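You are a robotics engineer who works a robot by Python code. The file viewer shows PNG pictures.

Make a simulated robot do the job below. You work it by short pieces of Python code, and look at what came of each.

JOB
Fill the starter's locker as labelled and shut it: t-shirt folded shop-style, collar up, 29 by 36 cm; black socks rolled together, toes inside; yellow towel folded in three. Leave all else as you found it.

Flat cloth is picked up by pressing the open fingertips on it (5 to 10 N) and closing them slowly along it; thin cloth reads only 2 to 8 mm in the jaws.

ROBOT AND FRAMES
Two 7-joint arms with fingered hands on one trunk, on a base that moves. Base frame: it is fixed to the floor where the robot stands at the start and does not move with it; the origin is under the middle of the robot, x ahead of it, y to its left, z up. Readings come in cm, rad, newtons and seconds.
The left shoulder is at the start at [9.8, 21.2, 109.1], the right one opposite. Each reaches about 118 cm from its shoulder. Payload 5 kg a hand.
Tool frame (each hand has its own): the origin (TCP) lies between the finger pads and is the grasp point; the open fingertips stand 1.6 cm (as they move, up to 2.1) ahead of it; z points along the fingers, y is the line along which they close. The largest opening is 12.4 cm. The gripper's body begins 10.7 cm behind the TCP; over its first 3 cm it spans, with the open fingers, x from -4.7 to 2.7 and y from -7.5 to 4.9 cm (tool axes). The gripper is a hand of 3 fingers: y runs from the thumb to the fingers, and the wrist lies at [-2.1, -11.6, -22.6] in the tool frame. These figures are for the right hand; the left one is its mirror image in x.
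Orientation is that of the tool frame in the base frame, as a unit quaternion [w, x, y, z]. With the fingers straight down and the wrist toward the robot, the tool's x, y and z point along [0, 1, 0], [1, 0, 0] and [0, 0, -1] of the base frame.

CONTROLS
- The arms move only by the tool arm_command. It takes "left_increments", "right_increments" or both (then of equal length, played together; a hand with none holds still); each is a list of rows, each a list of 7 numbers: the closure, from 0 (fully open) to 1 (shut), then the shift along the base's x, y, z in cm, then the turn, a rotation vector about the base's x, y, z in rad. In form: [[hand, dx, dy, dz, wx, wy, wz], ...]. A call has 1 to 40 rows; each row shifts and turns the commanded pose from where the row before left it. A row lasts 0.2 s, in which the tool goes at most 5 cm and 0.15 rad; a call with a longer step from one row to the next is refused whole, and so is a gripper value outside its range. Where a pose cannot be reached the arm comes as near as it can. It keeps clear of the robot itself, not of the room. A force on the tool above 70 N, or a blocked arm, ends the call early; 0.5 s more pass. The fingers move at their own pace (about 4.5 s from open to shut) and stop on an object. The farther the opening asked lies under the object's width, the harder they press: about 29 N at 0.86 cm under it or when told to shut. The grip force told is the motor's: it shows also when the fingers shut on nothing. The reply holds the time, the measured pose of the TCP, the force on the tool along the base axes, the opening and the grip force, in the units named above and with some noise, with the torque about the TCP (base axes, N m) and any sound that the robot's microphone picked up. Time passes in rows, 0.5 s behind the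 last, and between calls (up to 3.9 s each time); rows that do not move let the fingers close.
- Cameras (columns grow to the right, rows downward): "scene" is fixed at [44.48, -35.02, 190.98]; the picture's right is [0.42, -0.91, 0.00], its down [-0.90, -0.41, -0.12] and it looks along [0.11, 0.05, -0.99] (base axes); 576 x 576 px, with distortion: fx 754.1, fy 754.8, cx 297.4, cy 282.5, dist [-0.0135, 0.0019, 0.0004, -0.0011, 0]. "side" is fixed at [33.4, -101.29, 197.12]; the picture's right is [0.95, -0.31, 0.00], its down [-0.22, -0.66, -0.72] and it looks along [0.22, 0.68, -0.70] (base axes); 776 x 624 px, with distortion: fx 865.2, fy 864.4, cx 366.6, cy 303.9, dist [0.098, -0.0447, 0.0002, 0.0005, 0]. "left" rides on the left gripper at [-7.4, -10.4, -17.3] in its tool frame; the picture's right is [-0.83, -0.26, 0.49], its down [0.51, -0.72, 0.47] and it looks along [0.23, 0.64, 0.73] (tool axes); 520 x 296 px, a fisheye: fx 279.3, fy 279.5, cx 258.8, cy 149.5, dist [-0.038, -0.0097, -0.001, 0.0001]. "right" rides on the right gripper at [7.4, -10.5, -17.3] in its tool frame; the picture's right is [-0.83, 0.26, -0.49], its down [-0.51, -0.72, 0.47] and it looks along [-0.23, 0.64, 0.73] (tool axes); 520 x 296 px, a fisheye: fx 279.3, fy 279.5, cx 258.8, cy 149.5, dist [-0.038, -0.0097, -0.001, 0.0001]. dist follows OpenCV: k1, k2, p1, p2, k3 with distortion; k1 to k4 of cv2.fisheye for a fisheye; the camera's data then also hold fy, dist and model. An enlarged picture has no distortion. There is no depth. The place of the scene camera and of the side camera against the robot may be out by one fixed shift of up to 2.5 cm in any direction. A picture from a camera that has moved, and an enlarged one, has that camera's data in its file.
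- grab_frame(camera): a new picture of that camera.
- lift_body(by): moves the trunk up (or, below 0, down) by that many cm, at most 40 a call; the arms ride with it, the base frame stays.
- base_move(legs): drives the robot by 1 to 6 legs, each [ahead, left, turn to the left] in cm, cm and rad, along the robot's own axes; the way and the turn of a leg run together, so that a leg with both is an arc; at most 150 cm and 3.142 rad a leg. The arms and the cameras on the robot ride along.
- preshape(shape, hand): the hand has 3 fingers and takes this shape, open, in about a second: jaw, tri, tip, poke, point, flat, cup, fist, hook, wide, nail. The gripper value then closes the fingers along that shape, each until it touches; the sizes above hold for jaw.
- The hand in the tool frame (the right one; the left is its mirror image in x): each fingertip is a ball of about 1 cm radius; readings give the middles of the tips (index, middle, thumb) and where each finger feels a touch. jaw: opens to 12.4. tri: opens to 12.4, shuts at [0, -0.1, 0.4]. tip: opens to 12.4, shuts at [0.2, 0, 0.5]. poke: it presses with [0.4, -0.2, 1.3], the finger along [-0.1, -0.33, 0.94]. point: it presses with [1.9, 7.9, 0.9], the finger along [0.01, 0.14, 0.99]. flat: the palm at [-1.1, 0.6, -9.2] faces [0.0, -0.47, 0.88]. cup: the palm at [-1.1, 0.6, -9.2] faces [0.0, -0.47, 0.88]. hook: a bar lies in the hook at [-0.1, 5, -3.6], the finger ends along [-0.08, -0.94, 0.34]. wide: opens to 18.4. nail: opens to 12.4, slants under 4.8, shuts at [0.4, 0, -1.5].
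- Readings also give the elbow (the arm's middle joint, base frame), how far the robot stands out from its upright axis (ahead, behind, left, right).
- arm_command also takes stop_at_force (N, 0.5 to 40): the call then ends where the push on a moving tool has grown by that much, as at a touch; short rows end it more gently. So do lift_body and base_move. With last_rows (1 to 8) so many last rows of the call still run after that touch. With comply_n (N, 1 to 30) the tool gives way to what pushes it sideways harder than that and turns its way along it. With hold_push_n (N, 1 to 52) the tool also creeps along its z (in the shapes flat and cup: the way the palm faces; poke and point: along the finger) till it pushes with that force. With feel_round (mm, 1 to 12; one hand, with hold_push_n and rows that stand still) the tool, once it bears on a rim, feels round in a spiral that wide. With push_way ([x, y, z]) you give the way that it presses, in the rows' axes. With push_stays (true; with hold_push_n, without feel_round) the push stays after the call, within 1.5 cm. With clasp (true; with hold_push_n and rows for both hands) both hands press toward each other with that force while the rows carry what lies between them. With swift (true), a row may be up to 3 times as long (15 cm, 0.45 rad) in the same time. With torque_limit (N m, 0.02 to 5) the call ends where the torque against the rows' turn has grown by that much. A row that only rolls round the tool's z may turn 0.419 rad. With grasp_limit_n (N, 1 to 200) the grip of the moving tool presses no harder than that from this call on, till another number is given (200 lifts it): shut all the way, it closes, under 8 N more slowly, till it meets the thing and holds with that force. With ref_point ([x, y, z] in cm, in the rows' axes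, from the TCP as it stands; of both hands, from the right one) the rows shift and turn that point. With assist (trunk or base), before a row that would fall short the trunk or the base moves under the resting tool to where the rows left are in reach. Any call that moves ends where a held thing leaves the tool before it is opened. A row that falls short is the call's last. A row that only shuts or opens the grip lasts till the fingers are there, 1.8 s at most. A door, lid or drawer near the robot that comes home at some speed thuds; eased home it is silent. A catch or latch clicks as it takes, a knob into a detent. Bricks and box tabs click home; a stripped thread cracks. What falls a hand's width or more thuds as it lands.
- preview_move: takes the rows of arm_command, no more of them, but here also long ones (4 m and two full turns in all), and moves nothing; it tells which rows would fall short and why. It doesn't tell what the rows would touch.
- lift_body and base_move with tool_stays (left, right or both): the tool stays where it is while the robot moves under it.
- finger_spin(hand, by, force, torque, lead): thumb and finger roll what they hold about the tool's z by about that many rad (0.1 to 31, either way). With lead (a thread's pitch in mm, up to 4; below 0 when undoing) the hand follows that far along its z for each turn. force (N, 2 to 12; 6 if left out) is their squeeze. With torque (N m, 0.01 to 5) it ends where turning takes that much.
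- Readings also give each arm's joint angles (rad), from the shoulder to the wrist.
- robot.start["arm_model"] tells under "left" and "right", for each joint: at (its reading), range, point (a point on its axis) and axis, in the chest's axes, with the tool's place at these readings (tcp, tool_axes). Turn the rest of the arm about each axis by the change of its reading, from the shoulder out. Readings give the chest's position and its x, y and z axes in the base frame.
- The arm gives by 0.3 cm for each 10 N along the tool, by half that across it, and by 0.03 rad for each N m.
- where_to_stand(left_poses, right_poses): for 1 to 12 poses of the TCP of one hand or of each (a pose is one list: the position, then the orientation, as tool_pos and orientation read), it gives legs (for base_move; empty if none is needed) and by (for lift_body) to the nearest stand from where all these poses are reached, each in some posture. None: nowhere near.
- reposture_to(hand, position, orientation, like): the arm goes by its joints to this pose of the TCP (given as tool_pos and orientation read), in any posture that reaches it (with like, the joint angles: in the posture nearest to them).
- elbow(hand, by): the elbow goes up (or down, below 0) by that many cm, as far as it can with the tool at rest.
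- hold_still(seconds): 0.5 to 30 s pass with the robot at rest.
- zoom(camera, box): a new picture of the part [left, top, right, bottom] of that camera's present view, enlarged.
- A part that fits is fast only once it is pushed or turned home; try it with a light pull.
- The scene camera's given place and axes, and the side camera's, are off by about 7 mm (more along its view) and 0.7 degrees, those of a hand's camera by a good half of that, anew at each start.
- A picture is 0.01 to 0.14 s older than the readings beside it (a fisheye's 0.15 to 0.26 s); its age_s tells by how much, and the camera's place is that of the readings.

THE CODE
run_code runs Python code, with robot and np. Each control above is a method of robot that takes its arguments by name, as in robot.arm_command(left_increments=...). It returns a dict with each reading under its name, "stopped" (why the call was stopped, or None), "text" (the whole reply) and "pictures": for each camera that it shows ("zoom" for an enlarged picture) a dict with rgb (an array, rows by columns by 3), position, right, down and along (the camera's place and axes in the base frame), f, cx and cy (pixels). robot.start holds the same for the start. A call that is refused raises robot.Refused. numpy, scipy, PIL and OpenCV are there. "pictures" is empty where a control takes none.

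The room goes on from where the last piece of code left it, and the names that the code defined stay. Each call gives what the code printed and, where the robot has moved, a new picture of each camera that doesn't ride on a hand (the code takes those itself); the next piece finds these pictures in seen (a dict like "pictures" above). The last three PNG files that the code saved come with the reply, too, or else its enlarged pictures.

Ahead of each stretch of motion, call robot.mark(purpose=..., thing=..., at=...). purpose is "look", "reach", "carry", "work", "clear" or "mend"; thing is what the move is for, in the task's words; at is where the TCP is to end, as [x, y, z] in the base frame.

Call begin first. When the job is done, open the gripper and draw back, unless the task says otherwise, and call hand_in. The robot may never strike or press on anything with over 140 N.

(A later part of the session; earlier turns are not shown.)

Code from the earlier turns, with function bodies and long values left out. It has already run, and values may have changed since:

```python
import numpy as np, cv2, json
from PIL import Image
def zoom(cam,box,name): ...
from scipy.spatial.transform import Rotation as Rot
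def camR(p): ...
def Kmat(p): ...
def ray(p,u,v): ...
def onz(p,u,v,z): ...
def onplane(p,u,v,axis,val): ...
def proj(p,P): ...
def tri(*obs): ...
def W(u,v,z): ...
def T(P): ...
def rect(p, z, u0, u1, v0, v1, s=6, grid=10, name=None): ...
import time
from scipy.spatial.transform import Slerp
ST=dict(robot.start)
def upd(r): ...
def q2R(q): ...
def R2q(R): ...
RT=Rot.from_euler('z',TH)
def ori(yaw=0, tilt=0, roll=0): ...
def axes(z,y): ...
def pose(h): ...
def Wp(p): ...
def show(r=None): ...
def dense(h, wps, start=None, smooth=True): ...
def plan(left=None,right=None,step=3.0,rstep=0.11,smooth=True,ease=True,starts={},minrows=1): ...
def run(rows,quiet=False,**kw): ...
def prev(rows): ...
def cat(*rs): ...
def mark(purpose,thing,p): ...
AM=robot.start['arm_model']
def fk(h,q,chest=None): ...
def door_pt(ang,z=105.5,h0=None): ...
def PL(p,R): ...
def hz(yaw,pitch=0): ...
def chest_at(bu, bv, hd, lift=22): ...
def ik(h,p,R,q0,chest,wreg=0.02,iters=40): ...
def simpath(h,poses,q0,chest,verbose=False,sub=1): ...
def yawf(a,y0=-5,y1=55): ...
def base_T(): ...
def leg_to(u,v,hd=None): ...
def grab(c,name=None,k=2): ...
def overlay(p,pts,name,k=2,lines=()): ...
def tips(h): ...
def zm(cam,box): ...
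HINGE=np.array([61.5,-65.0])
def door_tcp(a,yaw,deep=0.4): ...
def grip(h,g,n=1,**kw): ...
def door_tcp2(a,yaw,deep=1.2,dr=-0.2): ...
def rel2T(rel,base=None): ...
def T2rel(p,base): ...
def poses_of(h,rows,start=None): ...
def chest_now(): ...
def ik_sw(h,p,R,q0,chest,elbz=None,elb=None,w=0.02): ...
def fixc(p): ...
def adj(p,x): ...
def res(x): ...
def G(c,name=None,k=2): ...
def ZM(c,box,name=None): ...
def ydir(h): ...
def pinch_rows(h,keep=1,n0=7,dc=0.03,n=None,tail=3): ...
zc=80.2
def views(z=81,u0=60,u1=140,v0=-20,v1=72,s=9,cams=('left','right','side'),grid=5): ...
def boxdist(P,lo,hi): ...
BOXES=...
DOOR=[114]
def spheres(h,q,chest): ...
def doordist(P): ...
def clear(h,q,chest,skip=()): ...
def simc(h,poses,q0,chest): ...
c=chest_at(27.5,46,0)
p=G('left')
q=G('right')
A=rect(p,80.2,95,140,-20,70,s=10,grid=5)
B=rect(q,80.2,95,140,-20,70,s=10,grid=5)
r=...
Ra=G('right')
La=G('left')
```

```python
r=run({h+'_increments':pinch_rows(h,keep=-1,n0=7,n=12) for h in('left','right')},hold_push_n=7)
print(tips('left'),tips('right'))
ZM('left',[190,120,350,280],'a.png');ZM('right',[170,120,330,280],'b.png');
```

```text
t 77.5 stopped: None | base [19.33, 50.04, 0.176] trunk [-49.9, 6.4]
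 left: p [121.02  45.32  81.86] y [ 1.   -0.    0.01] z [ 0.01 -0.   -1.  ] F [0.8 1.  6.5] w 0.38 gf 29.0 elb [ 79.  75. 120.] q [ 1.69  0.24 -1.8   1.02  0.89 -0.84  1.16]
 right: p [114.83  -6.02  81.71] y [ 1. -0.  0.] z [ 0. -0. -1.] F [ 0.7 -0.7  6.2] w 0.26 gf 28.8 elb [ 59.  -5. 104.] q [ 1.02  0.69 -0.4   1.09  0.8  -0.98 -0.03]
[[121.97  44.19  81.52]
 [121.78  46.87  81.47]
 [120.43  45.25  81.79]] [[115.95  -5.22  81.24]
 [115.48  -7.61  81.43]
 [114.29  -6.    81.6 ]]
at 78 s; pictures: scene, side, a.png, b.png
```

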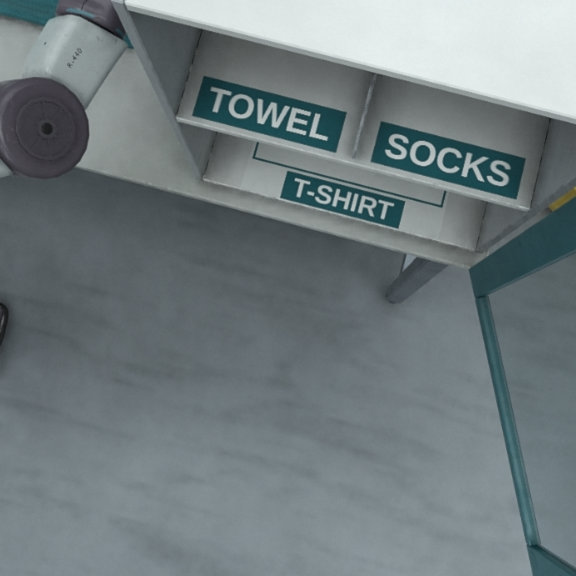

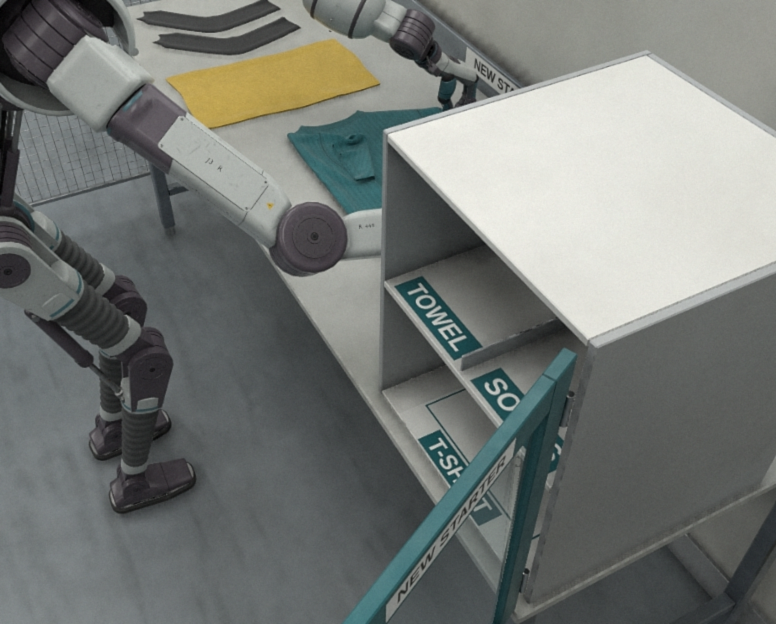

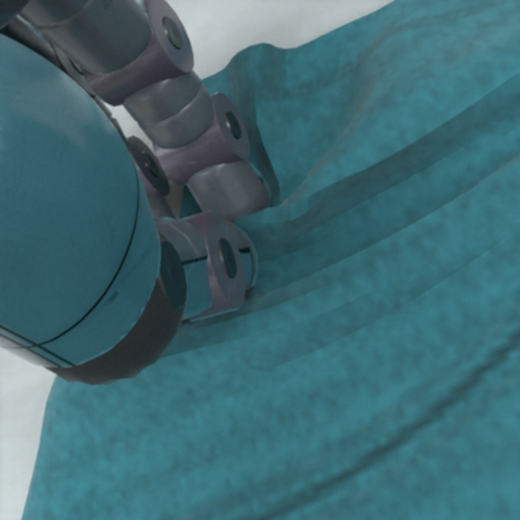

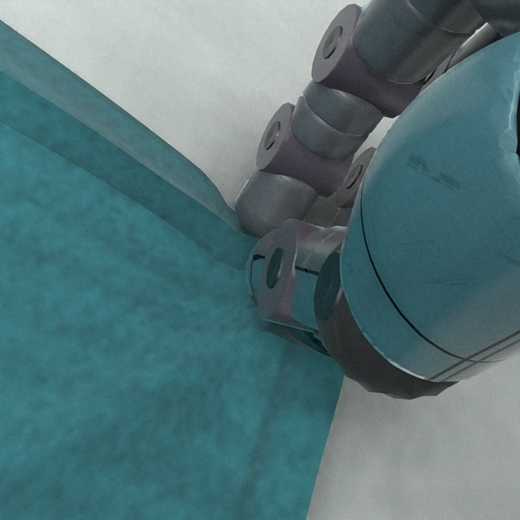

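```python
s_=ZM('side',[270,100,400,240]);A=rect(s_,80.8,70,115,15,70,s=14,grid=2.5,name='a.png')
c_=ZM('scene',[0,0,160,130]);B=rect(c_,80.8,70,90,-15,10,s=25,grid=1,name='b.png')
```

```text
at 78 s; pictures: a.png, b.png
```

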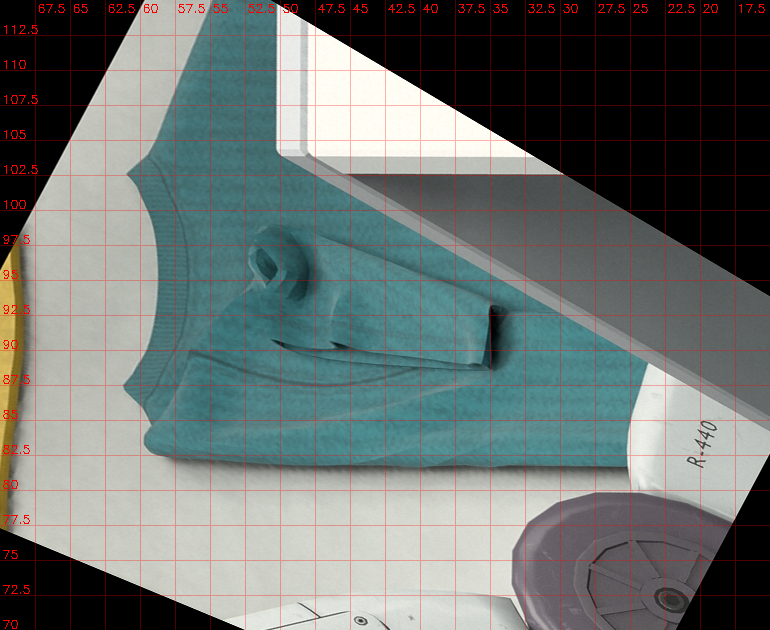

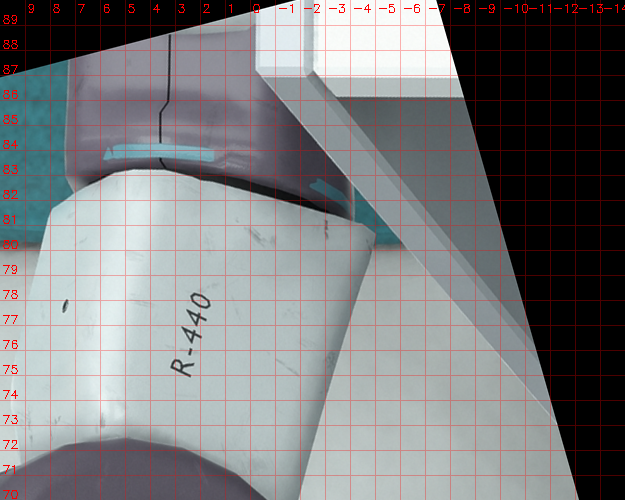

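```python
wl=[((119.6,45.4,86),ori(0,5)),((115.5,45.5,90.5),ori(0,13)),((109,45.6,92.3),ori(0,22)),((102.5,45.7,89.8),ori(0,32)),((98,45.8,84.8),ori(0,42))]
wr=[((114.2,-6,84),ori(0,5)),((112,-6.1,86.3),ori(0,14)),((108.7,-6.2,87.3),ori(0,25)),((105.5,-6.3,86.4),ori(0,35)),((102.6,-6.4,84.6),ori(0,44))]
simc('right',wr,ST['right_joint angles'],chest_now())
rows=plan(left=wl,right=wr,step=1.7);prev(rows)
mark('work','t-shirt',wr[-1][0])
r=run(rows)
vv=views(z=80.8,u0=70,u1=125)
```

```text
[114.  -6.  84.] err 0.0 q [ 0.95  0.73 -0.36  1.2   0.8  -0.94  0.01] elb [ 57.  -6. 103.] m1.07 j6 {}
[112.  -6.  86.] err 0.0 q [ 0.8   0.8  -0.29  1.38  0.77 -0.81  0.09] elb [ 51.  -8. 102.] m1.13 j4 {'lwall': (3.8, 'fore'), 'shelf': (4.2, 'fore')}
[109.  -6.  87.] err 0.0 q [ 0.6   0.83 -0.17  1.54  0.7  -0.6   0.17] elb [ 44. -10. 101.] m0.97 j4 {'lwall': (2.9, 'fore'), 'shelf': (4.3, 'fore')}
[106.  -6.  86.] err 0.0 q [ 0.41  0.8  -0.06  1.61  0.61 -0.38  0.21] elb [39. -9. 98.] m0.90 j4 {'lwall': (3.4, 'fore')}
[103.  -6.  85.] err 0.0 q [ 0.29  0.74  0.01  1.62  0.55 -0.15  0.2 ] elb [34. -7. 96.] m0.89 j4 {'lwall': (4.8, 'fore')}
preview 20 rows: every row is in reach
left fingertips at the last pose, as now bent (base frame): [[89.7, 61.2, 84.7], [89.0, 63.8, 84.6], [88.2, 61.9, 83.9]]
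right fingertips at the last pose, as now bent (base frame): [[102.9, 12.7, 84.5], [103.2, 10.0, 84.4], [101.9, 11.5, 83.7]]
t 82.3 stopped: None | base [19.34, 50.04, 0.176] trunk [-49.9, 6.4]
 left: p [97.93 45.69 84.33] y [ 0.75 -0.    0.66] z [ 0.66 -0.   -0.75] F [-0.1 -1.2  0. ] w 0.36 gf 29.1 elb [ 72.  87. 113.] q [ 1.52  0.5  -2.    1.9  -0.38 -1.51  1.99]
 right: p [102.66  -6.45  84.2 ] y [0.72 0.   0.69] z [ 0.69  0.   -0.72] F [-0.   1.   1.4] w 0.0 gf 29.0 elb [35. -7. 96.] q [ 0.28  0.73  0.02  1.62  0.6  -0.15  0.13]
at 83 s; pictures: scene, side, a.png, b.png, c.png
```

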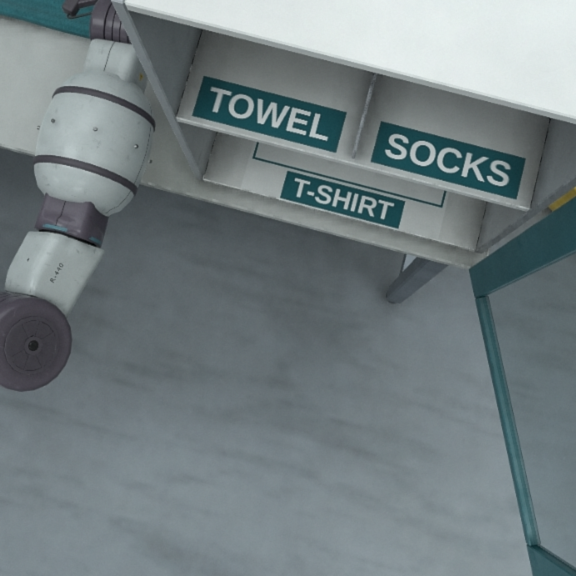

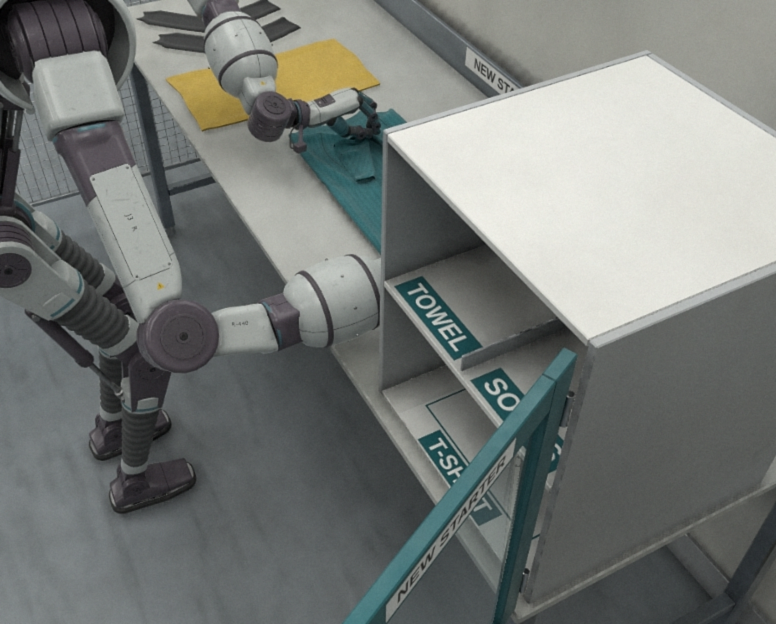

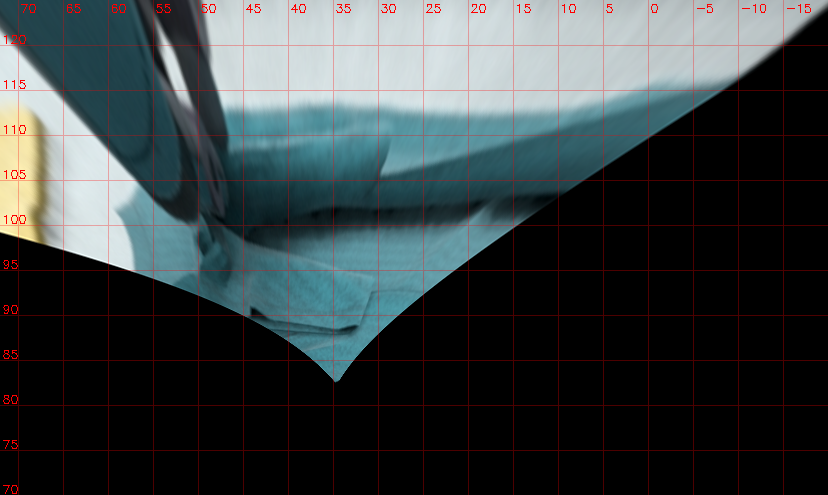

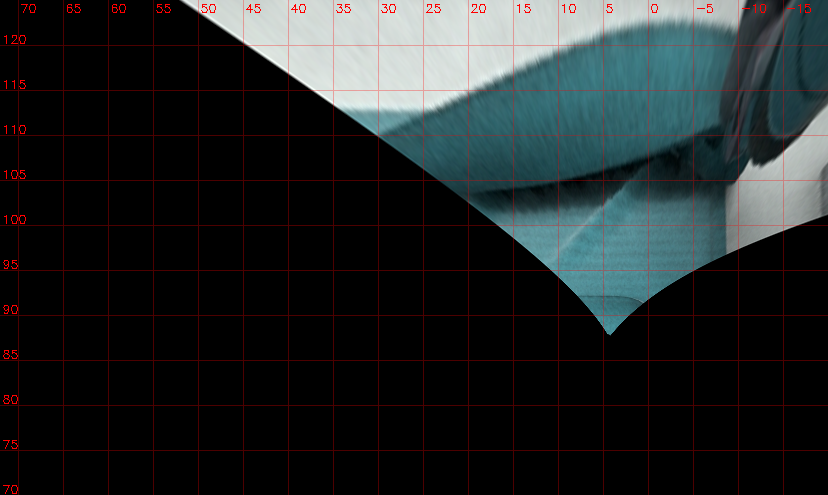

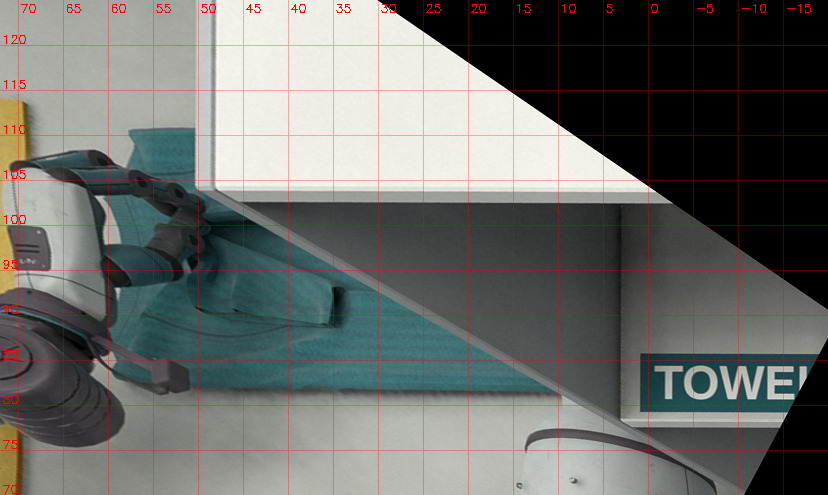

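```python
ZM('right',[130,90,330,290],'c.png')
mark('clear','t-shirt',(97,2,98))
eL=((95.5,45.8,87.8),ori(0,38));eR=((100,-6.3,87.3),ori(0,40))
rows1=plan(left=[(*eL,0.55)],right=[(*eR,0.55)],step=0.35,rstep=0.03,ease=False,minrows=11)
rows2=plan(left=[((94,50,93),ori(-5,22)),((95,56,99),ori(-15,0))],right=[((98,-3,93),ori(-5,22)),((94,6,99),ori(-15,0))],starts={'left':eL,'right':eR},step=2.8)
for h in rows2:
    for x in rows2[h]: x[0]=0.55
simc('right',poses_of('right',cat(rows1,rows2))[::4],ST['right_joint angles'],chest_now())
r=run(cat(rows1,rows2))
G('left','a.png');G('right','b.png');
```

```text
[102.  -6.  84.] err 0.0 q [ 0.28  0.74  0.02  1.63  0.6  -0.16  0.14] elb [34. -7. 96.] m0.89 j4 {'lwall': (4.7, 'fore')}
[102.  -6.  85.] err 0.0 q [ 0.26  0.74  0.05  1.67  0.6  -0.21  0.14] elb [34. -8. 96.] m0.85 j4 {'lwall': (4.7, 'fore')}
[101.  -6.  86.] err 0.0 q [ 0.24  0.75  0.08  1.71  0.6  -0.26  0.15] elb [33. -8. 96.] m0.81 j4 {'lwall': (4.6, 'fore')}
[100.  -6.  87.] err 0.0 q [ 0.22  0.75  0.1   1.74  0.6  -0.3   0.16] elb [32. -8. 96.] m0.77 j4 {'lwall': (4.6, 'fore')}
[98. -3. 93.] err 0.0 q [ 0.35  0.74  0.13  1.94  0.53 -0.95  0.3 ] elb [37. -8. 96.] m0.57 j4 {}
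[94.  5. 99.] err 0.0 q [ 0.62  0.82 -0.1   2.06  0.56 -1.54  0.62] elb [ 46. -10. 101.] m0.46 j4 {}
t 88.9 stopped: None | base [19.34, 50.03, 0.176] trunk [-49.9, 6.4]
 left: p [95.02 56.07 99.05] y [ 0.97 -0.26 -0.  ] z [-0. -0. -1.] F [-0.1 -0.2  0. ] w 5.4 gf 0.0 elb [ 67. 100. 133.] q [ 2.    0.83 -1.9   2.08  0.87 -1.01  1.24]
 right: p [93.97  5.97 99.01] y [ 0.97 -0.26  0.  ] z [-0.   -0.01 -1.  ] F [ 0.1 -0.3 -0.5] w 5.21 gf 0.0 elb [47. -8. 99.] q [ 0.65  0.75 -0.08  2.06  0.52 -1.64  0.59]
at 89 s; pictures: scene, side, c.png, a.png, b.png
```

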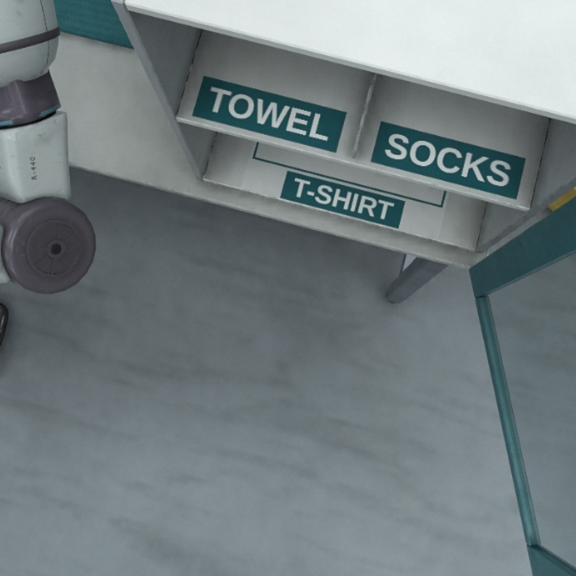

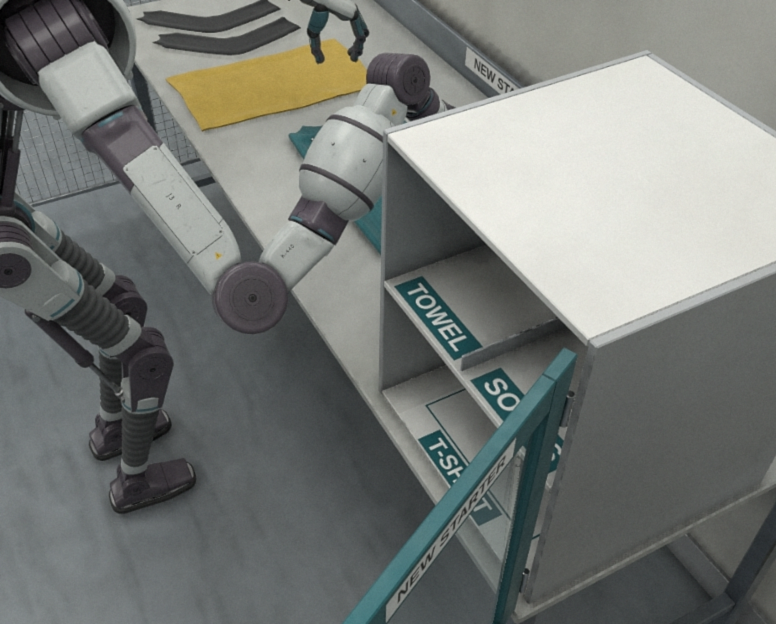

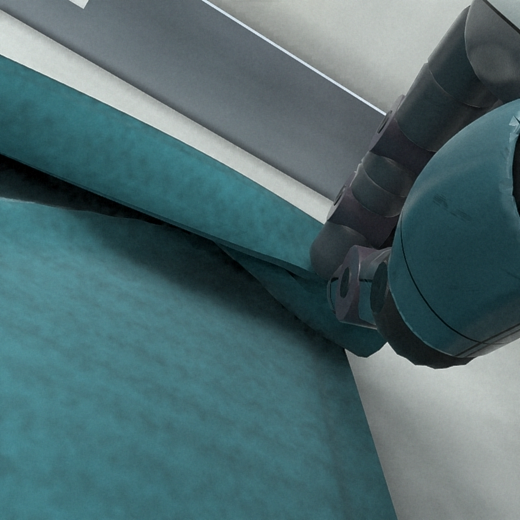

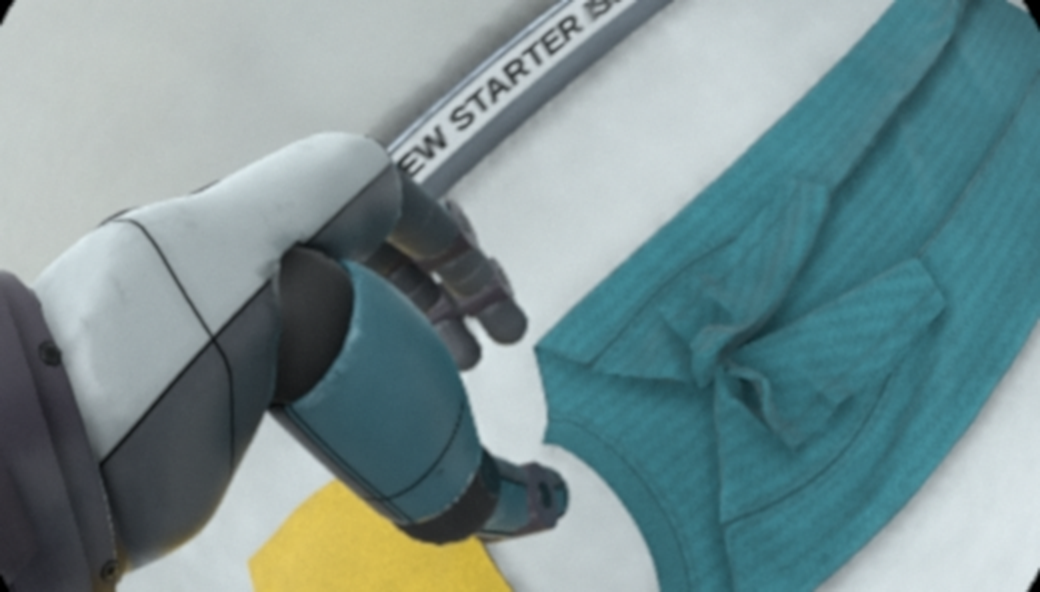

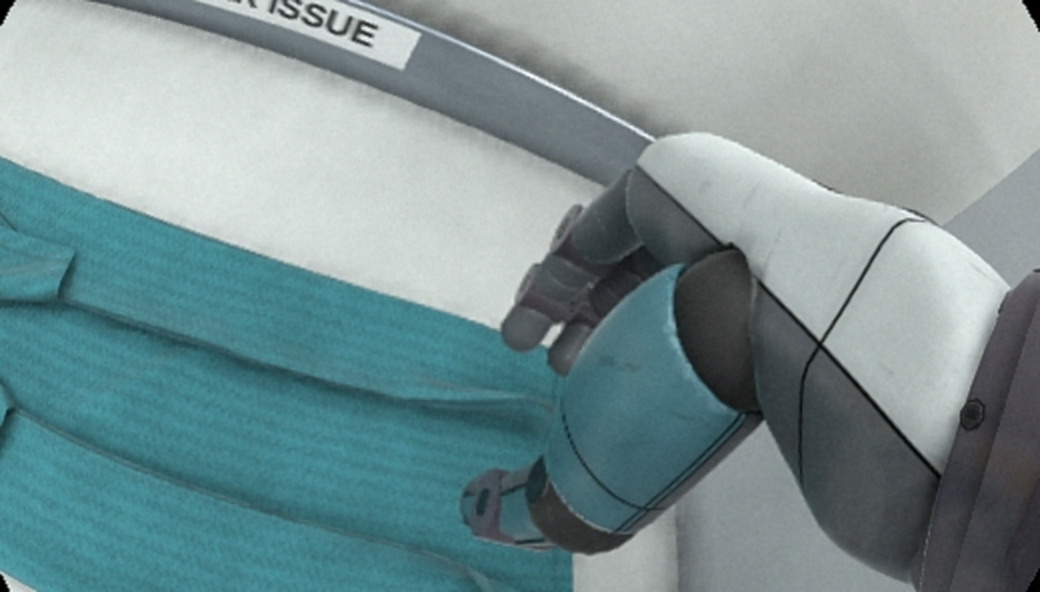

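```python
p=G('left');q=G('right')
A=rect(p,80.8,75,118,-15,70,s=11,grid=5);B=rect(q,80.8,75,118,-15,70,s=11,grid=5)
Image.fromarray(np.vstack([A,B])).save('c.png')
zL=ZM('left',[260,80,480,296],'a.png');zR=ZM('right',[170,140,320,296],'b.png')
```

```text
at 89 s; pictures: c.png, a.png, b.png
```

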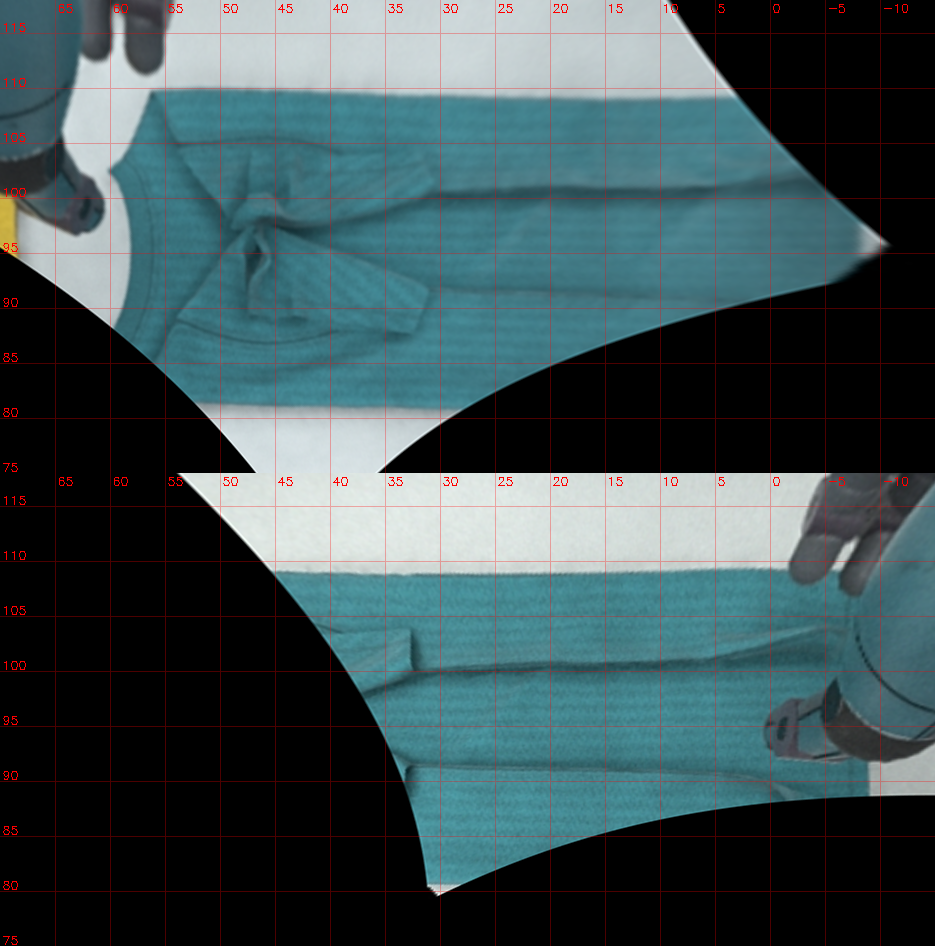

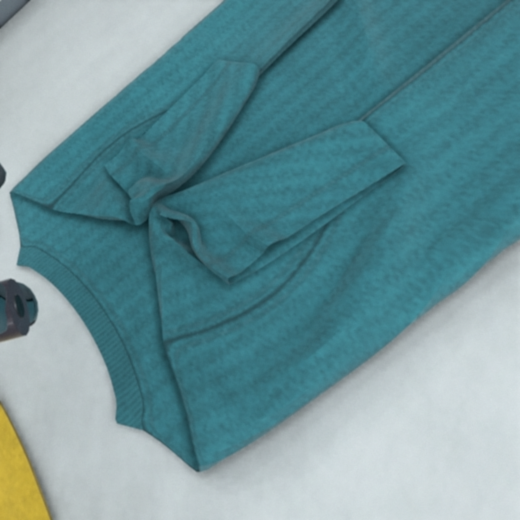

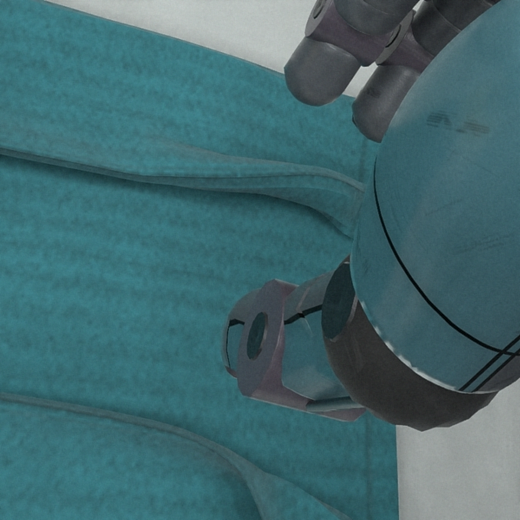

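```python
def inter(ql,qr,chest):
    A=spheres('left',ql,chest);B=spheres('right',qr,chest)
    return min((round(float(np.linalg.norm(a[1]-b[1])-a[2]-b[2]),1),a[0],b[0]) for a in A for b in B)
def sim2(seq,ql,qr,verbose=True,sub=4):
    # seq: (chest,(pL,RL),(pR,RR))
    lim={h:np.array(AM[h]['range']) for h in AM};q={'left':np.array(ql),'right':np.array(qr)};worst=0;ic=99;ec=99;mm=9
    for c,pl,pr in seq:
        s=''
        for h,(p,R) in(('left',pl),('right',pr)):
            t0,R0_,_,_=fk(h,q[h],c);p0=T(t0);sl=Slerp([0,1],Rot.concatenate([Rot.from_matrix(R0_),R]))
            n=int(max(1,np.linalg.norm(p0-p)/8,(Rot.from_matrix(R0_)*R.inv()).magnitude()/0.3))
            for k in range(1,n+1): q[h],e,er,pts=ik(h,p0+(np.array(p)-p0)*k/n,sl(k/n),q[h],c)
            m=np.minimum(q[h]-lim[h][:,0],lim[h][:,1]-q[h]);cl=clear(h,q[h],c)
            worst=max(worst,e+er*20);mm=min(mm,m.min());ec=min([ec]+[v[0] for v in cl.values()])
            s+=f"   {h[0]} {np.array(p).round(0)} err {e+er*20:.1f} q {q[h].round(1)} elb {pts[3].round(0)} m{m.min():.2f}j{m.argmin()+1} {cl}\n"
        i=inter(q['left'],q['right'],c);ic=min(ic,i[0])
        if verbose: print(s+'   inter',i)
    return dict(err=round(worst,1),inter=ic,env=ec,margin=round(mm,2)),q['left'],q['right']
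ql=ST['left_joint angles'];qr=ST['right_joint angles']
def carried(p,R,b0,b1):
    rel=T2rel(p,(np.array(b0[:2]),b0[2]));return rel2T(rel,(np.array(b1[:2]),b1[2])),Rot.from_euler('z',b1[2]-b0[2],degrees=True)*R
b0=(*base_T()[0],base_T()[1])
for b1 in[(30,30,-25),(28,38,-25),(32,40,-30),(32,45,-20),(30,35,-15)]:
    c=chest_at(*b1)
    seq=[(c,((106.2,-7,81.9),ori(-90)),((83.3,-7,81.9),ori(-90))),(c,((106.2,5,100),ori(-90,10)),((83.3,5,100),ori(-90,10))),(c,((106.2,25,108),ori(-90,10)),((83.3,25,108),ori(-90,10))),(c,((106.2,54,86),ori(-90,10)),((83.3,54,86),ori(-90,10)))]
    print(b1,sim2(seq[:2],ql,qr,False)[0],sim2(seq,ql,qr,False)[0])
```

```text
(30, 30, -25) {'err': np.float64(0.0), 'inter': 2.5, 'env': -3.0, 'margin': np.float64(0.13)} {'err': np.float64(30.2), 'inter': 2.5, 'env': -3.0, 'margin': np.float64(0.02)}
(28, 38, -25) {'err': np.float64(2.0), 'inter': 2.4, 'env': 99, 'margin': np.float64(0.02)} {'err': np.float64(29.9), 'inter': 2.4, 'env': -2.3, 'margin': np.float64(0.02)}
(32, 40, -30) {'err': np.float64(1.3), 'inter': 2.4, 'env': 99, 'margin': np.float64(0.02)} {'err': np.float64(26.5), 'inter': 2.4, 'env': -2.3, 'margin': np.float64(0.02)}
(32, 45, -20) {'err': np.float64(0.0), 'inter': 2.5, 'env': 2.5, 'margin': np.float64(0.07)} {'err': np.float64(3.9), 'inter': 1.9, 'env': 2.5, 'margin': np.float64(0.02)}
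(30, 35, -15) {'err': np.float64(0.8), 'inter': 2.5, 'env': 1.4, 'margin': np.float64(0.02)} {'err': np.float64(9.5), 'inter': 2.5, 'env': 1.4, 'margin': np.float64(0.02)}
at 89 s; pictures: none, as the robot has not moved
```

```python
import itertools
def foldA(c,te=10): return [(c,((106.2,-3,92),ori(-80)),((83.3,-3,92),ori(-80))),(c,((106.2,-7,81.9),ori(-90)),((83.3,-7,81.9),ori(-90))),(c,((106.2,3,96),ori(-90,te/3)),((83.3,3,96),ori(-90,te/3))),(c,((106.2,25,103),ori(-90,te/2)),((83.3,25,103),ori(-90,te/2))),(c,((106.2,45,96),ori(-90,te)),((83.3,45,96),ori(-90,te))),(c,((106.2,54,86),ori(-90,te)),((83.3,54,86),ori(-90,te)))]
t0=time.time()
for b1 in itertools.product((30,36),(42,50,56),(-12,-24)):
    c=chest_at(*b1);print(b1,sim2(foldA(c,20),ql,qr,False)[0])
print(time.time()-t0)
sim2(foldA(chest_at(34,48,-20),20),ql,qr);
```

```text
(30, 42, -12) {'err': np.float64(6.0), 'inter': 1.0, 'env': -1.6, 'margin': np.float64(0.02)}
(30, 42, -24) {'err': np.float64(18.5), 'inter': 1.6, 'env': 1.5, 'margin': np.float64(0.02)}
(30, 50, -12) {'err': np.float64(14.4), 'inter': 2.0, 'env': 4.5, 'margin': np.float64(0.02)}
(30, 50, -24) {'err': np.float64(7.4), 'inter': 0.5, 'env': 99, 'margin': np.float64(0.02)}
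(30, 56, -12) {'err': np.float64(22.9), 'inter': 2.5, 'env': 2.2, 'margin': np.float64(0.02)}
(30, 56, -24) {'err': np.float64(9.6), 'inter': 0.5, 'env': 99, 'margin': np.float64(0.02)}
(36, 42, -12) {'err': np.float64(10.2), 'inter': 0.7, 'env': -5.3, 'margin': np.float64(0.02)}
(36, 42, -24) {'err': np.float64(15.8), 'inter': 2.1, 'env': -2.4, 'margin': np.float64(0.02)}
(36, 50, -12) {'err': np.float64(8.0), 'inter': 0.7, 'env': 2.3, 'margin': np.float64(0.02)}
(36, 50, -24) {'err': np.float64(7.7), 'inter': 1.3, 'env': 99, 'margin': np.float64(0.02)}
(36, 56, -12) {'err': np.float64(20.8), 'inter': 0.9, 'env': 3.5, 'margin': np.float64(0.02)}
(36, 56, -24) {'err': np.float64(5.2), 'inter': 1.3, 'env': 99, 'margin': np.float64(0.02)}
2.7351491451263428
   l [106.  -3.  92.] err 0.0 q [ 1.8  0.  -1.8  1.   1.7 -0.7 -0.2] elb [ 90.  49. 125.] m0.45j2 {}
   r [83. -3. 92.] err 0.0 q [ 1.1  0.9 -1.   2.1  0.5 -2.   1.9] elb [ 42. -15. 110.] m0.05j6 {}
   inter (3.2, 'cam', 'cam')
   l [106.  -7.  82.] err 0.0 q [ 1.6 -0.2 -1.6  0.4  1.9 -0.8 -0.8] elb [ 82.  38. 117.] m0.18j2 {}
   r [83. -7. 82.] err 0.0 q [ 1.3  0.9 -1.4  1.9  0.6 -1.8  2.2] elb [ 44. -17. 114.] m0.25j6 {}
   inter (2.5, 'cam', 'cam')
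   l [106.   3.  96.] err 0.0 q [ 1.8  0.2 -1.7  1.2  1.8 -0.7 -0.4] elb [ 93.  58. 125.] m0.65j2 {}
   r [83.  3. 96.] err 0.0 q [ 2.1  0.8 -2.1  2.1  1.1 -1.8  2.6] elb [ 56. -15. 134.] m0.18j6 {'lwall': (3.3, 'elbow'), 'top': (3.3, 'elbow')}
   inter (2.5, 'cam', 'cam')
   l [106.  25. 103.] err 0.0 q [ 1.8  0.7 -1.6  1.6  1.9 -0.7 -0.5] elb [ 92.  81. 128.] m0.87j4 {}
   r [ 83.  25. 103.] err 0.1 q [ 2.4  0.1 -2.2  2.1  1.6 -1.7  3. ] elb [ 71.   8. 152.] m0.02j7 {}
   inter (2.5, 'cam', 'cam')
   l [106.  45.  96.] err 0.0 q [ 1.5  1.1 -1.4  1.7  2.2 -0.7 -1.1] elb [ 81.  97. 121.] m0.68j5 {}
   r [83. 45. 96.] err 4.2 q [ 2.3 -0.4 -2.3  1.8  1.9 -1.7  3. ] elb [ 76.  32. 147.] m0.02j2 {}
   inter (1.2, 'cam', 'cam')
   l [106.  54.  86.] err 0.0 q [ 1.1  1.1 -1.1  1.6  2.2 -0.8 -1.3] elb [ 76. 100. 115.] m0.63j5 {}
   r [83. 54. 86.] err 6.8 q [ 1.8 -0.4 -2.1  1.5  1.6 -2.   3. ] elb [ 79.  31. 126.] m0.02j2 {}
   inter (1.4, 'cam', 'cam')
at 89 s; pictures: none, as the robot has not moved
```

```python
def foldA2(b,D,te=25,yl=-90,yr=-90):
    c=chest_at(*b);c2=chest_at(b[0],b[1]+D,b[2]);out=[]
    for cc,v,z,t,k in[(c,-3,92,0,10),(c,-7,81.9,0,0),(c,1,91,4,0),(c,26-D/2,100,8,0),(c2,26+D/2,100,8,0),(c2,49,92,te*0.7,0),(c2,55,85.5,te,0)]:
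        out.append((cc,((106.2,v,z),ori(yl+k,t)),((83.3,v,z),ori(yr+k,t))))
    return out
res_=[]
for b1 in itertools.product((28,33),(42,48,54),(-25,-35,-45)):
    for D in(32,):
        print(b1,D,{k:float(v) for k,v in sim2(foldA2(b1,D),ql,qr,False)[0].items()})
sim2(foldA2((32,50,-35),32),ql,qr);
```

```text
(28, 42, -25) 32 {'err': 0.0, 'inter': 2.5, 'env': 3.0, 'margin': 0.04}
(28, 42, -35) 32 {'err': 0.1, 'inter': 2.5, 'env': 4.8, 'margin': 0.02}
(28, 42, -45) 32 {'err': 4.6, 'inter': 2.5, 'env': 99.0, 'margin': 0.02}
(28, 48, -25) 32 {'err': 3.0, 'inter': 0.7, 'env': 99.0, 'margin': 0.02}
(28, 48, -35) 32 {'err': 0.1, 'inter': 2.5, 'env': 99.0, 'margin': 0.02}
(28, 48, -45) 32 {'err': 0.3, 'inter': 2.5, 'env': 99.0, 'margin': 0.02}
(28, 54, -25) 32 {'err': 7.6, 'inter': -0.1, 'env': 99.0, 'margin': 0.03}
(28, 54, -35) 32 {'err': 3.6, 'inter': 0.6, 'env': 99.0, 'margin': 0.05}
(28, 54, -45) 32 {'err': 0.1, 'inter': 2.5, 'env': 99.0, 'margin': 0.02}
(33, 42, -25) 32 {'err': 2.7, 'inter': 2.5, 'env': 0.1, 'margin': 0.02}
(33, 42, -35) 32 {'err': 0.1, 'inter': 2.5, 'env': 3.1, 'margin': 0.02}
(33, 42, -45) 32 {'err': 3.3, 'inter': 2.5, 'env': 99.0, 'margin': 0.02}
(33, 48, -25) 32 {'err': 1.3, 'inter': 2.5, 'env': 99.0, 'margin': 0.02}
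(33, 48, -35) 32 {'err': 0.1, 'inter': 2.5, 'env': 99.0, 'margin': 0.02}
(33, 48, -45) 32 {'err': 0.2, 'inter': 2.5, 'env': 99.0, 'margin': 0.02}
(33, 54, -25) 32 {'err': 4.1, 'inter': 0.4, 'env': 99.0, 'margin': 0.02}
(33, 54, -35) 32 {'err': 0.0, 'inter': 2.5, 'env': 99.0, 'margin': 0.04}
(33, 54, -45) 32 {'err': 0.1, 'inter': 2.5, 'env': 99.0, 'margin': 0.02}
   l [106.  -3.  92.] err 0.0 q [ 1.8  0.4 -1.8  1.1  1.7 -0.6 -0.1] elb [ 94.  49. 127.] m0.72j3 {}
   r [83. -3. 92.] err 0.0 q [ 1.5  0.6 -1.4  1.8  0.6 -1.8  1.9] elb [ 40. -13. 116.] m0.21j6 {}
   inter (3.2, 'cam', 'cam')
   l [106.  -7.  82.] err 0.0 q [ 1.6  0.2 -1.7  0.7  1.9 -0.7 -0.6] elb [ 88.  42. 118.] m0.57j2 {}
   r [83. -7. 82.] err 0.0 q [ 1.6  0.6 -1.7  1.6  0.7 -1.6  2.1] elb [ 43. -12. 118.] m0.39j6 {}
   inter (2.5, 'cam', 'cam')
   l [106.   1.  91.] err 0.0 q [ 1.8  0.5 -1.7  1.2  1.8 -0.6 -0.4] elb [ 95.  55. 124.] m0.82j3 {}
   r [83.  1. 91.] err 0.0 q [ 1.9  0.5 -2.   1.8  1.  -1.7  2.4] elb [ 49. -11. 131.] m0.33j6 {}
   inter (2.5, 'cam', 'cam')
   l [106.  10. 100.] err 0.0 q [ 1.9  0.7 -1.7  1.5  1.8 -0.6 -0.3] elb [ 96.  66. 129.] m0.83j3 {}
   r [ 83.  10. 100.] err 0.0 q [ 2.2  0.3 -2.1  1.9  1.2 -1.7  2.6] elb [ 56.  -5. 142.] m0.28j6 {}
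   inter (2.5, 'cam', 'cam')
   l [106.  42. 100.] err 0.0 q [ 1.9  0.7 -1.7  1.5  1.8 -0.6 -0.3] elb [ 96.  98. 129.] m0.83j3 {}
   r [ 83.  42. 100.] err 0.0 q [ 2.2  0.3 -2.1  1.9  1.2 -1.7  2.6] elb [ 56.  27. 142.] m0.28j6 {}
   inter (2.5, 'cam', 'cam')
   l [106.  49.  92.] err 0.0 q [ 1.7  0.9 -1.6  1.6  1.9 -0.4 -0.6] elb [ 94. 107. 122.] m0.93j3 {}
   r [83. 49. 92.] err 0.0 q [ 2.1  0.  -2.2  1.9  1.2 -1.8  2.8] elb [ 64.  35. 136.] m0.17j6 {}
   inter (2.5, 'cam', 'cam')
   l [106.  55.  86.] err 0.0 q [ 1.3  1.  -1.3  1.6  2.2 -0.4 -1.1] elb [ 90. 113. 114.] m0.70j5 {}
   r [83. 55. 86.] err 0.0 q [ 1.9 -0.1 -2.2  1.7  1.2 -2.   2.9] elb [ 68.  42. 128.] m0.02j6 {}
   inter (2.5, 'cam', 'cam')
at 89 s; pictures: none, as the robot has not moved
```

```python
c0=chest_now();bF=(32,50,-38)
iL=((106,12,95),ori(-62));iR=((84,0,93),ori(-50,-6))
seq=[(c0,((101,35,98),ori(-38)),((89,3,96),ori(-32,-3))),(c0,iL,iR)]+[(chest_at(b0[0]+(bF[0]-b0[0])*t,b0[1]+(bF[1]-b0[1])*t,bF[2]*t),iL,iR) for t in(0.33,0.66,1)]+foldA2(bF,32,20)[:3]
print(sim2(seq,ql,qr)[0])
rows=plan(left=[((101,35,98),ori(-38),0.62),(*iL,0.67)],right=[((89,3,96),ori(-32,-3),0.62),(*iR,0.67)],step=4);prev(rows);
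```

```text
l [101  35  98] err 0.0 q [ 2.   0.4 -1.9  1.7  1.1 -0.8  0.9] elb [ 78.  83. 133.] m0.69j3 {}
   r [89  3 96] err 0.0 q [ 0.6  1.  -0.2  2.1  0.6 -1.6  1.1] elb [ 43. -15. 107.] m0.38j6 {}
   inter (16.1, 'cam', 'cam')
   l [106  12  95] err 0.0 q [ 1.8 -0.1 -1.8  1.   1.6 -0.7  0. ] elb [ 80.  60. 127.] m0.32j2 {}
   r [84  0 93] err 0.0 q [ 0.6  1.2 -0.4  2.2  0.7 -1.6  1.5] elb [ 40. -20. 115.] m0.35j4 {}
   inter (6.8, 'cam', 'cam')
   l [106  12  95] err 0.0 q [ 1.9  0.2 -1.9  1.3  1.5 -0.7  0.3] elb [ 86.  63. 130.] m0.60j2 {}
   r [84  0 93] err 0.0 q [ 1.   1.  -0.8  2.1  0.6 -1.6  1.5] elb [ 39. -18. 113.] m0.37j6 {}
   inter (6.8, 'cam', 'cam')
   l [106  12  95] err 0.0 q [ 2.   0.5 -1.9  1.5  1.3 -0.6  0.5] elb [ 92.  64. 132.] m0.63j3 {}
   r [84  0 93] err 0.0 q [ 1.3  0.9 -1.1  2.   0.7 -1.6  1.4] elb [ 38. -16. 113.] m0.41j6 {}
   inter (6.8, 'cam', 'cam')
   l [106  12  95] err 0.0 q [ 2.   0.8 -1.9  1.6  1.2 -0.7  0.7] elb [ 97.  65. 132.] m0.63j3 {}
   r [84  0 93] err 0.0 q [ 1.5  0.6 -1.3  1.9  0.7 -1.5  1.4] elb [ 36. -13. 114.] m0.46j6 {}
   inter (6.8, 'cam', 'cam')
   l [106.  -3.  92.] err 0.0 q [ 1.9  0.4 -1.9  1.2  1.7 -0.6 -0. ] elb [ 95.  49. 128.] m0.70j3 {}
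   r [83. -3. 92.] err 0.0 q [ 1.7  0.6 -1.7  1.8  0.8 -1.7  2. ] elb [ 41. -13. 123.] m0.34j6 {}
   inter (3.2, 'cam', 'cam')
   l [106.  -7.  82.] err 0.0 q [ 1.7  0.3 -1.7  0.8  1.9 -0.7 -0.6] elb [ 90.  42. 118.] m0.66j2 {}
   r [83. -7. 82.] err 0.0 q [ 1.7  0.5 -1.9  1.6  0.8 -1.5  2.2] elb [ 44. -12. 121.] m0.46j6 {}
   inter (2.5, 'cam', 'cam')
   l [106.   1.  91.] err 0.0 q [ 1.8  0.5 -1.8  1.2  1.8 -0.6 -0.4] elb [ 96.  55. 125.] m0.80j3 {}
   r [83.  1. 91.] err 0.0 q [ 1.9  0.4 -2.   1.8  1.  -1.7  2.4] elb [ 49. -10. 131.] m0.34j6 {}
   inter (2.5, 'cam', 'cam')
{'err': np.float64(0.0), 'inter': 2.5, 'env': 99, 'margin': np.float64(0.32)}
preview 13 rows: every row is in reach
left fingertips at the last pose, as now bent (base frame): [[103.9, 26.7, 94.5], [105.8, 28.3, 94.5], [99.9, 33.2, 94.6]]
right fingertips at the last pose, as now bent (base frame): [[86.1, 12.9, 92.1], [84.6, 11.0, 92.1], [79.8, 17.1, 93.0]]
at 89 s; pictures: scene, side
```

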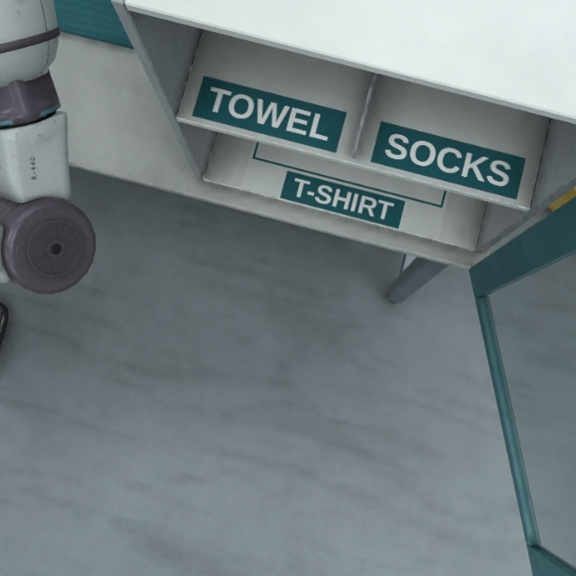

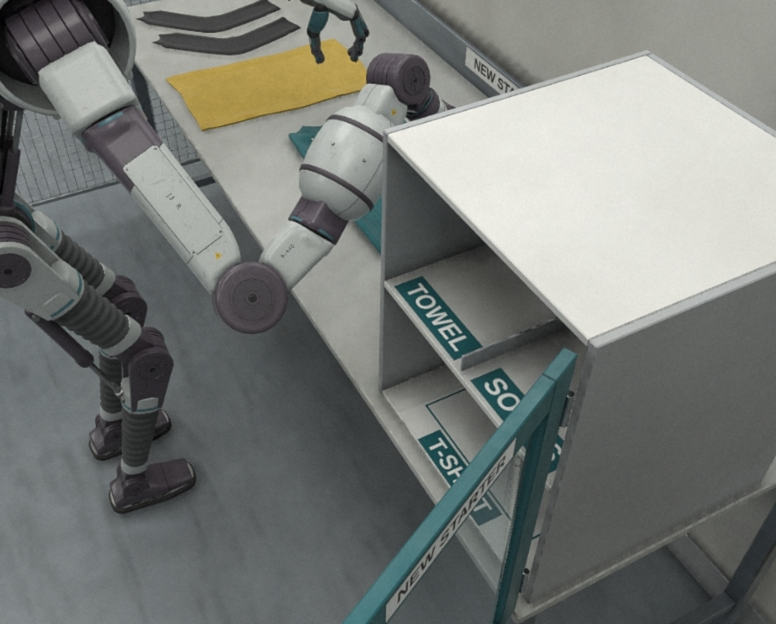

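```python
mark('reach','t-shirt',(83.3,-7,81.9))
r=run(rows,quiet=True)
r=upd(robot.base_move(legs=[leg_to(31.5,49.5,-38)],tool_stays='both'));show(r);print(base_T())
p=G('left');q=G('right')
A=rect(p,80.5,75,115,-16,14,s=20,grid=2);B=rect(q,80.5,75,115,-16,14,s=20,grid=2)
Image.fromarray(np.hstack([A,B])).save('c.png')
```

```text
t 98.0 stopped: None | base [23.46, 53.05, -0.482] trunk [-49.9, 6.4]
 left: p [105.97  11.95  94.97] y [ 0.47 -0.88  0.01] z [ 0.01 -0.   -1.  ] F [-0.  -0.1 -0.1] w 4.12 gf 0.0 elb [ 97.  66. 129.] q [ 1.87  0.81 -1.81  1.68  1.11 -0.75  0.68]
 right: p [83.97 -0.04 92.99] y [ 0.64 -0.76 -0.11] z [-0.07  0.08 -0.99] F [ 0.2 -0.2 -0.2] w 4.09 gf 0.0 elb [38.  2. 94.] q [ 0.93  0.29 -0.6   1.89  0.19 -1.84  0.83]
(array([32.32, 48.17]), np.float64(-37.61656572530568))
at 98 s; pictures: scene, side, c.png
```

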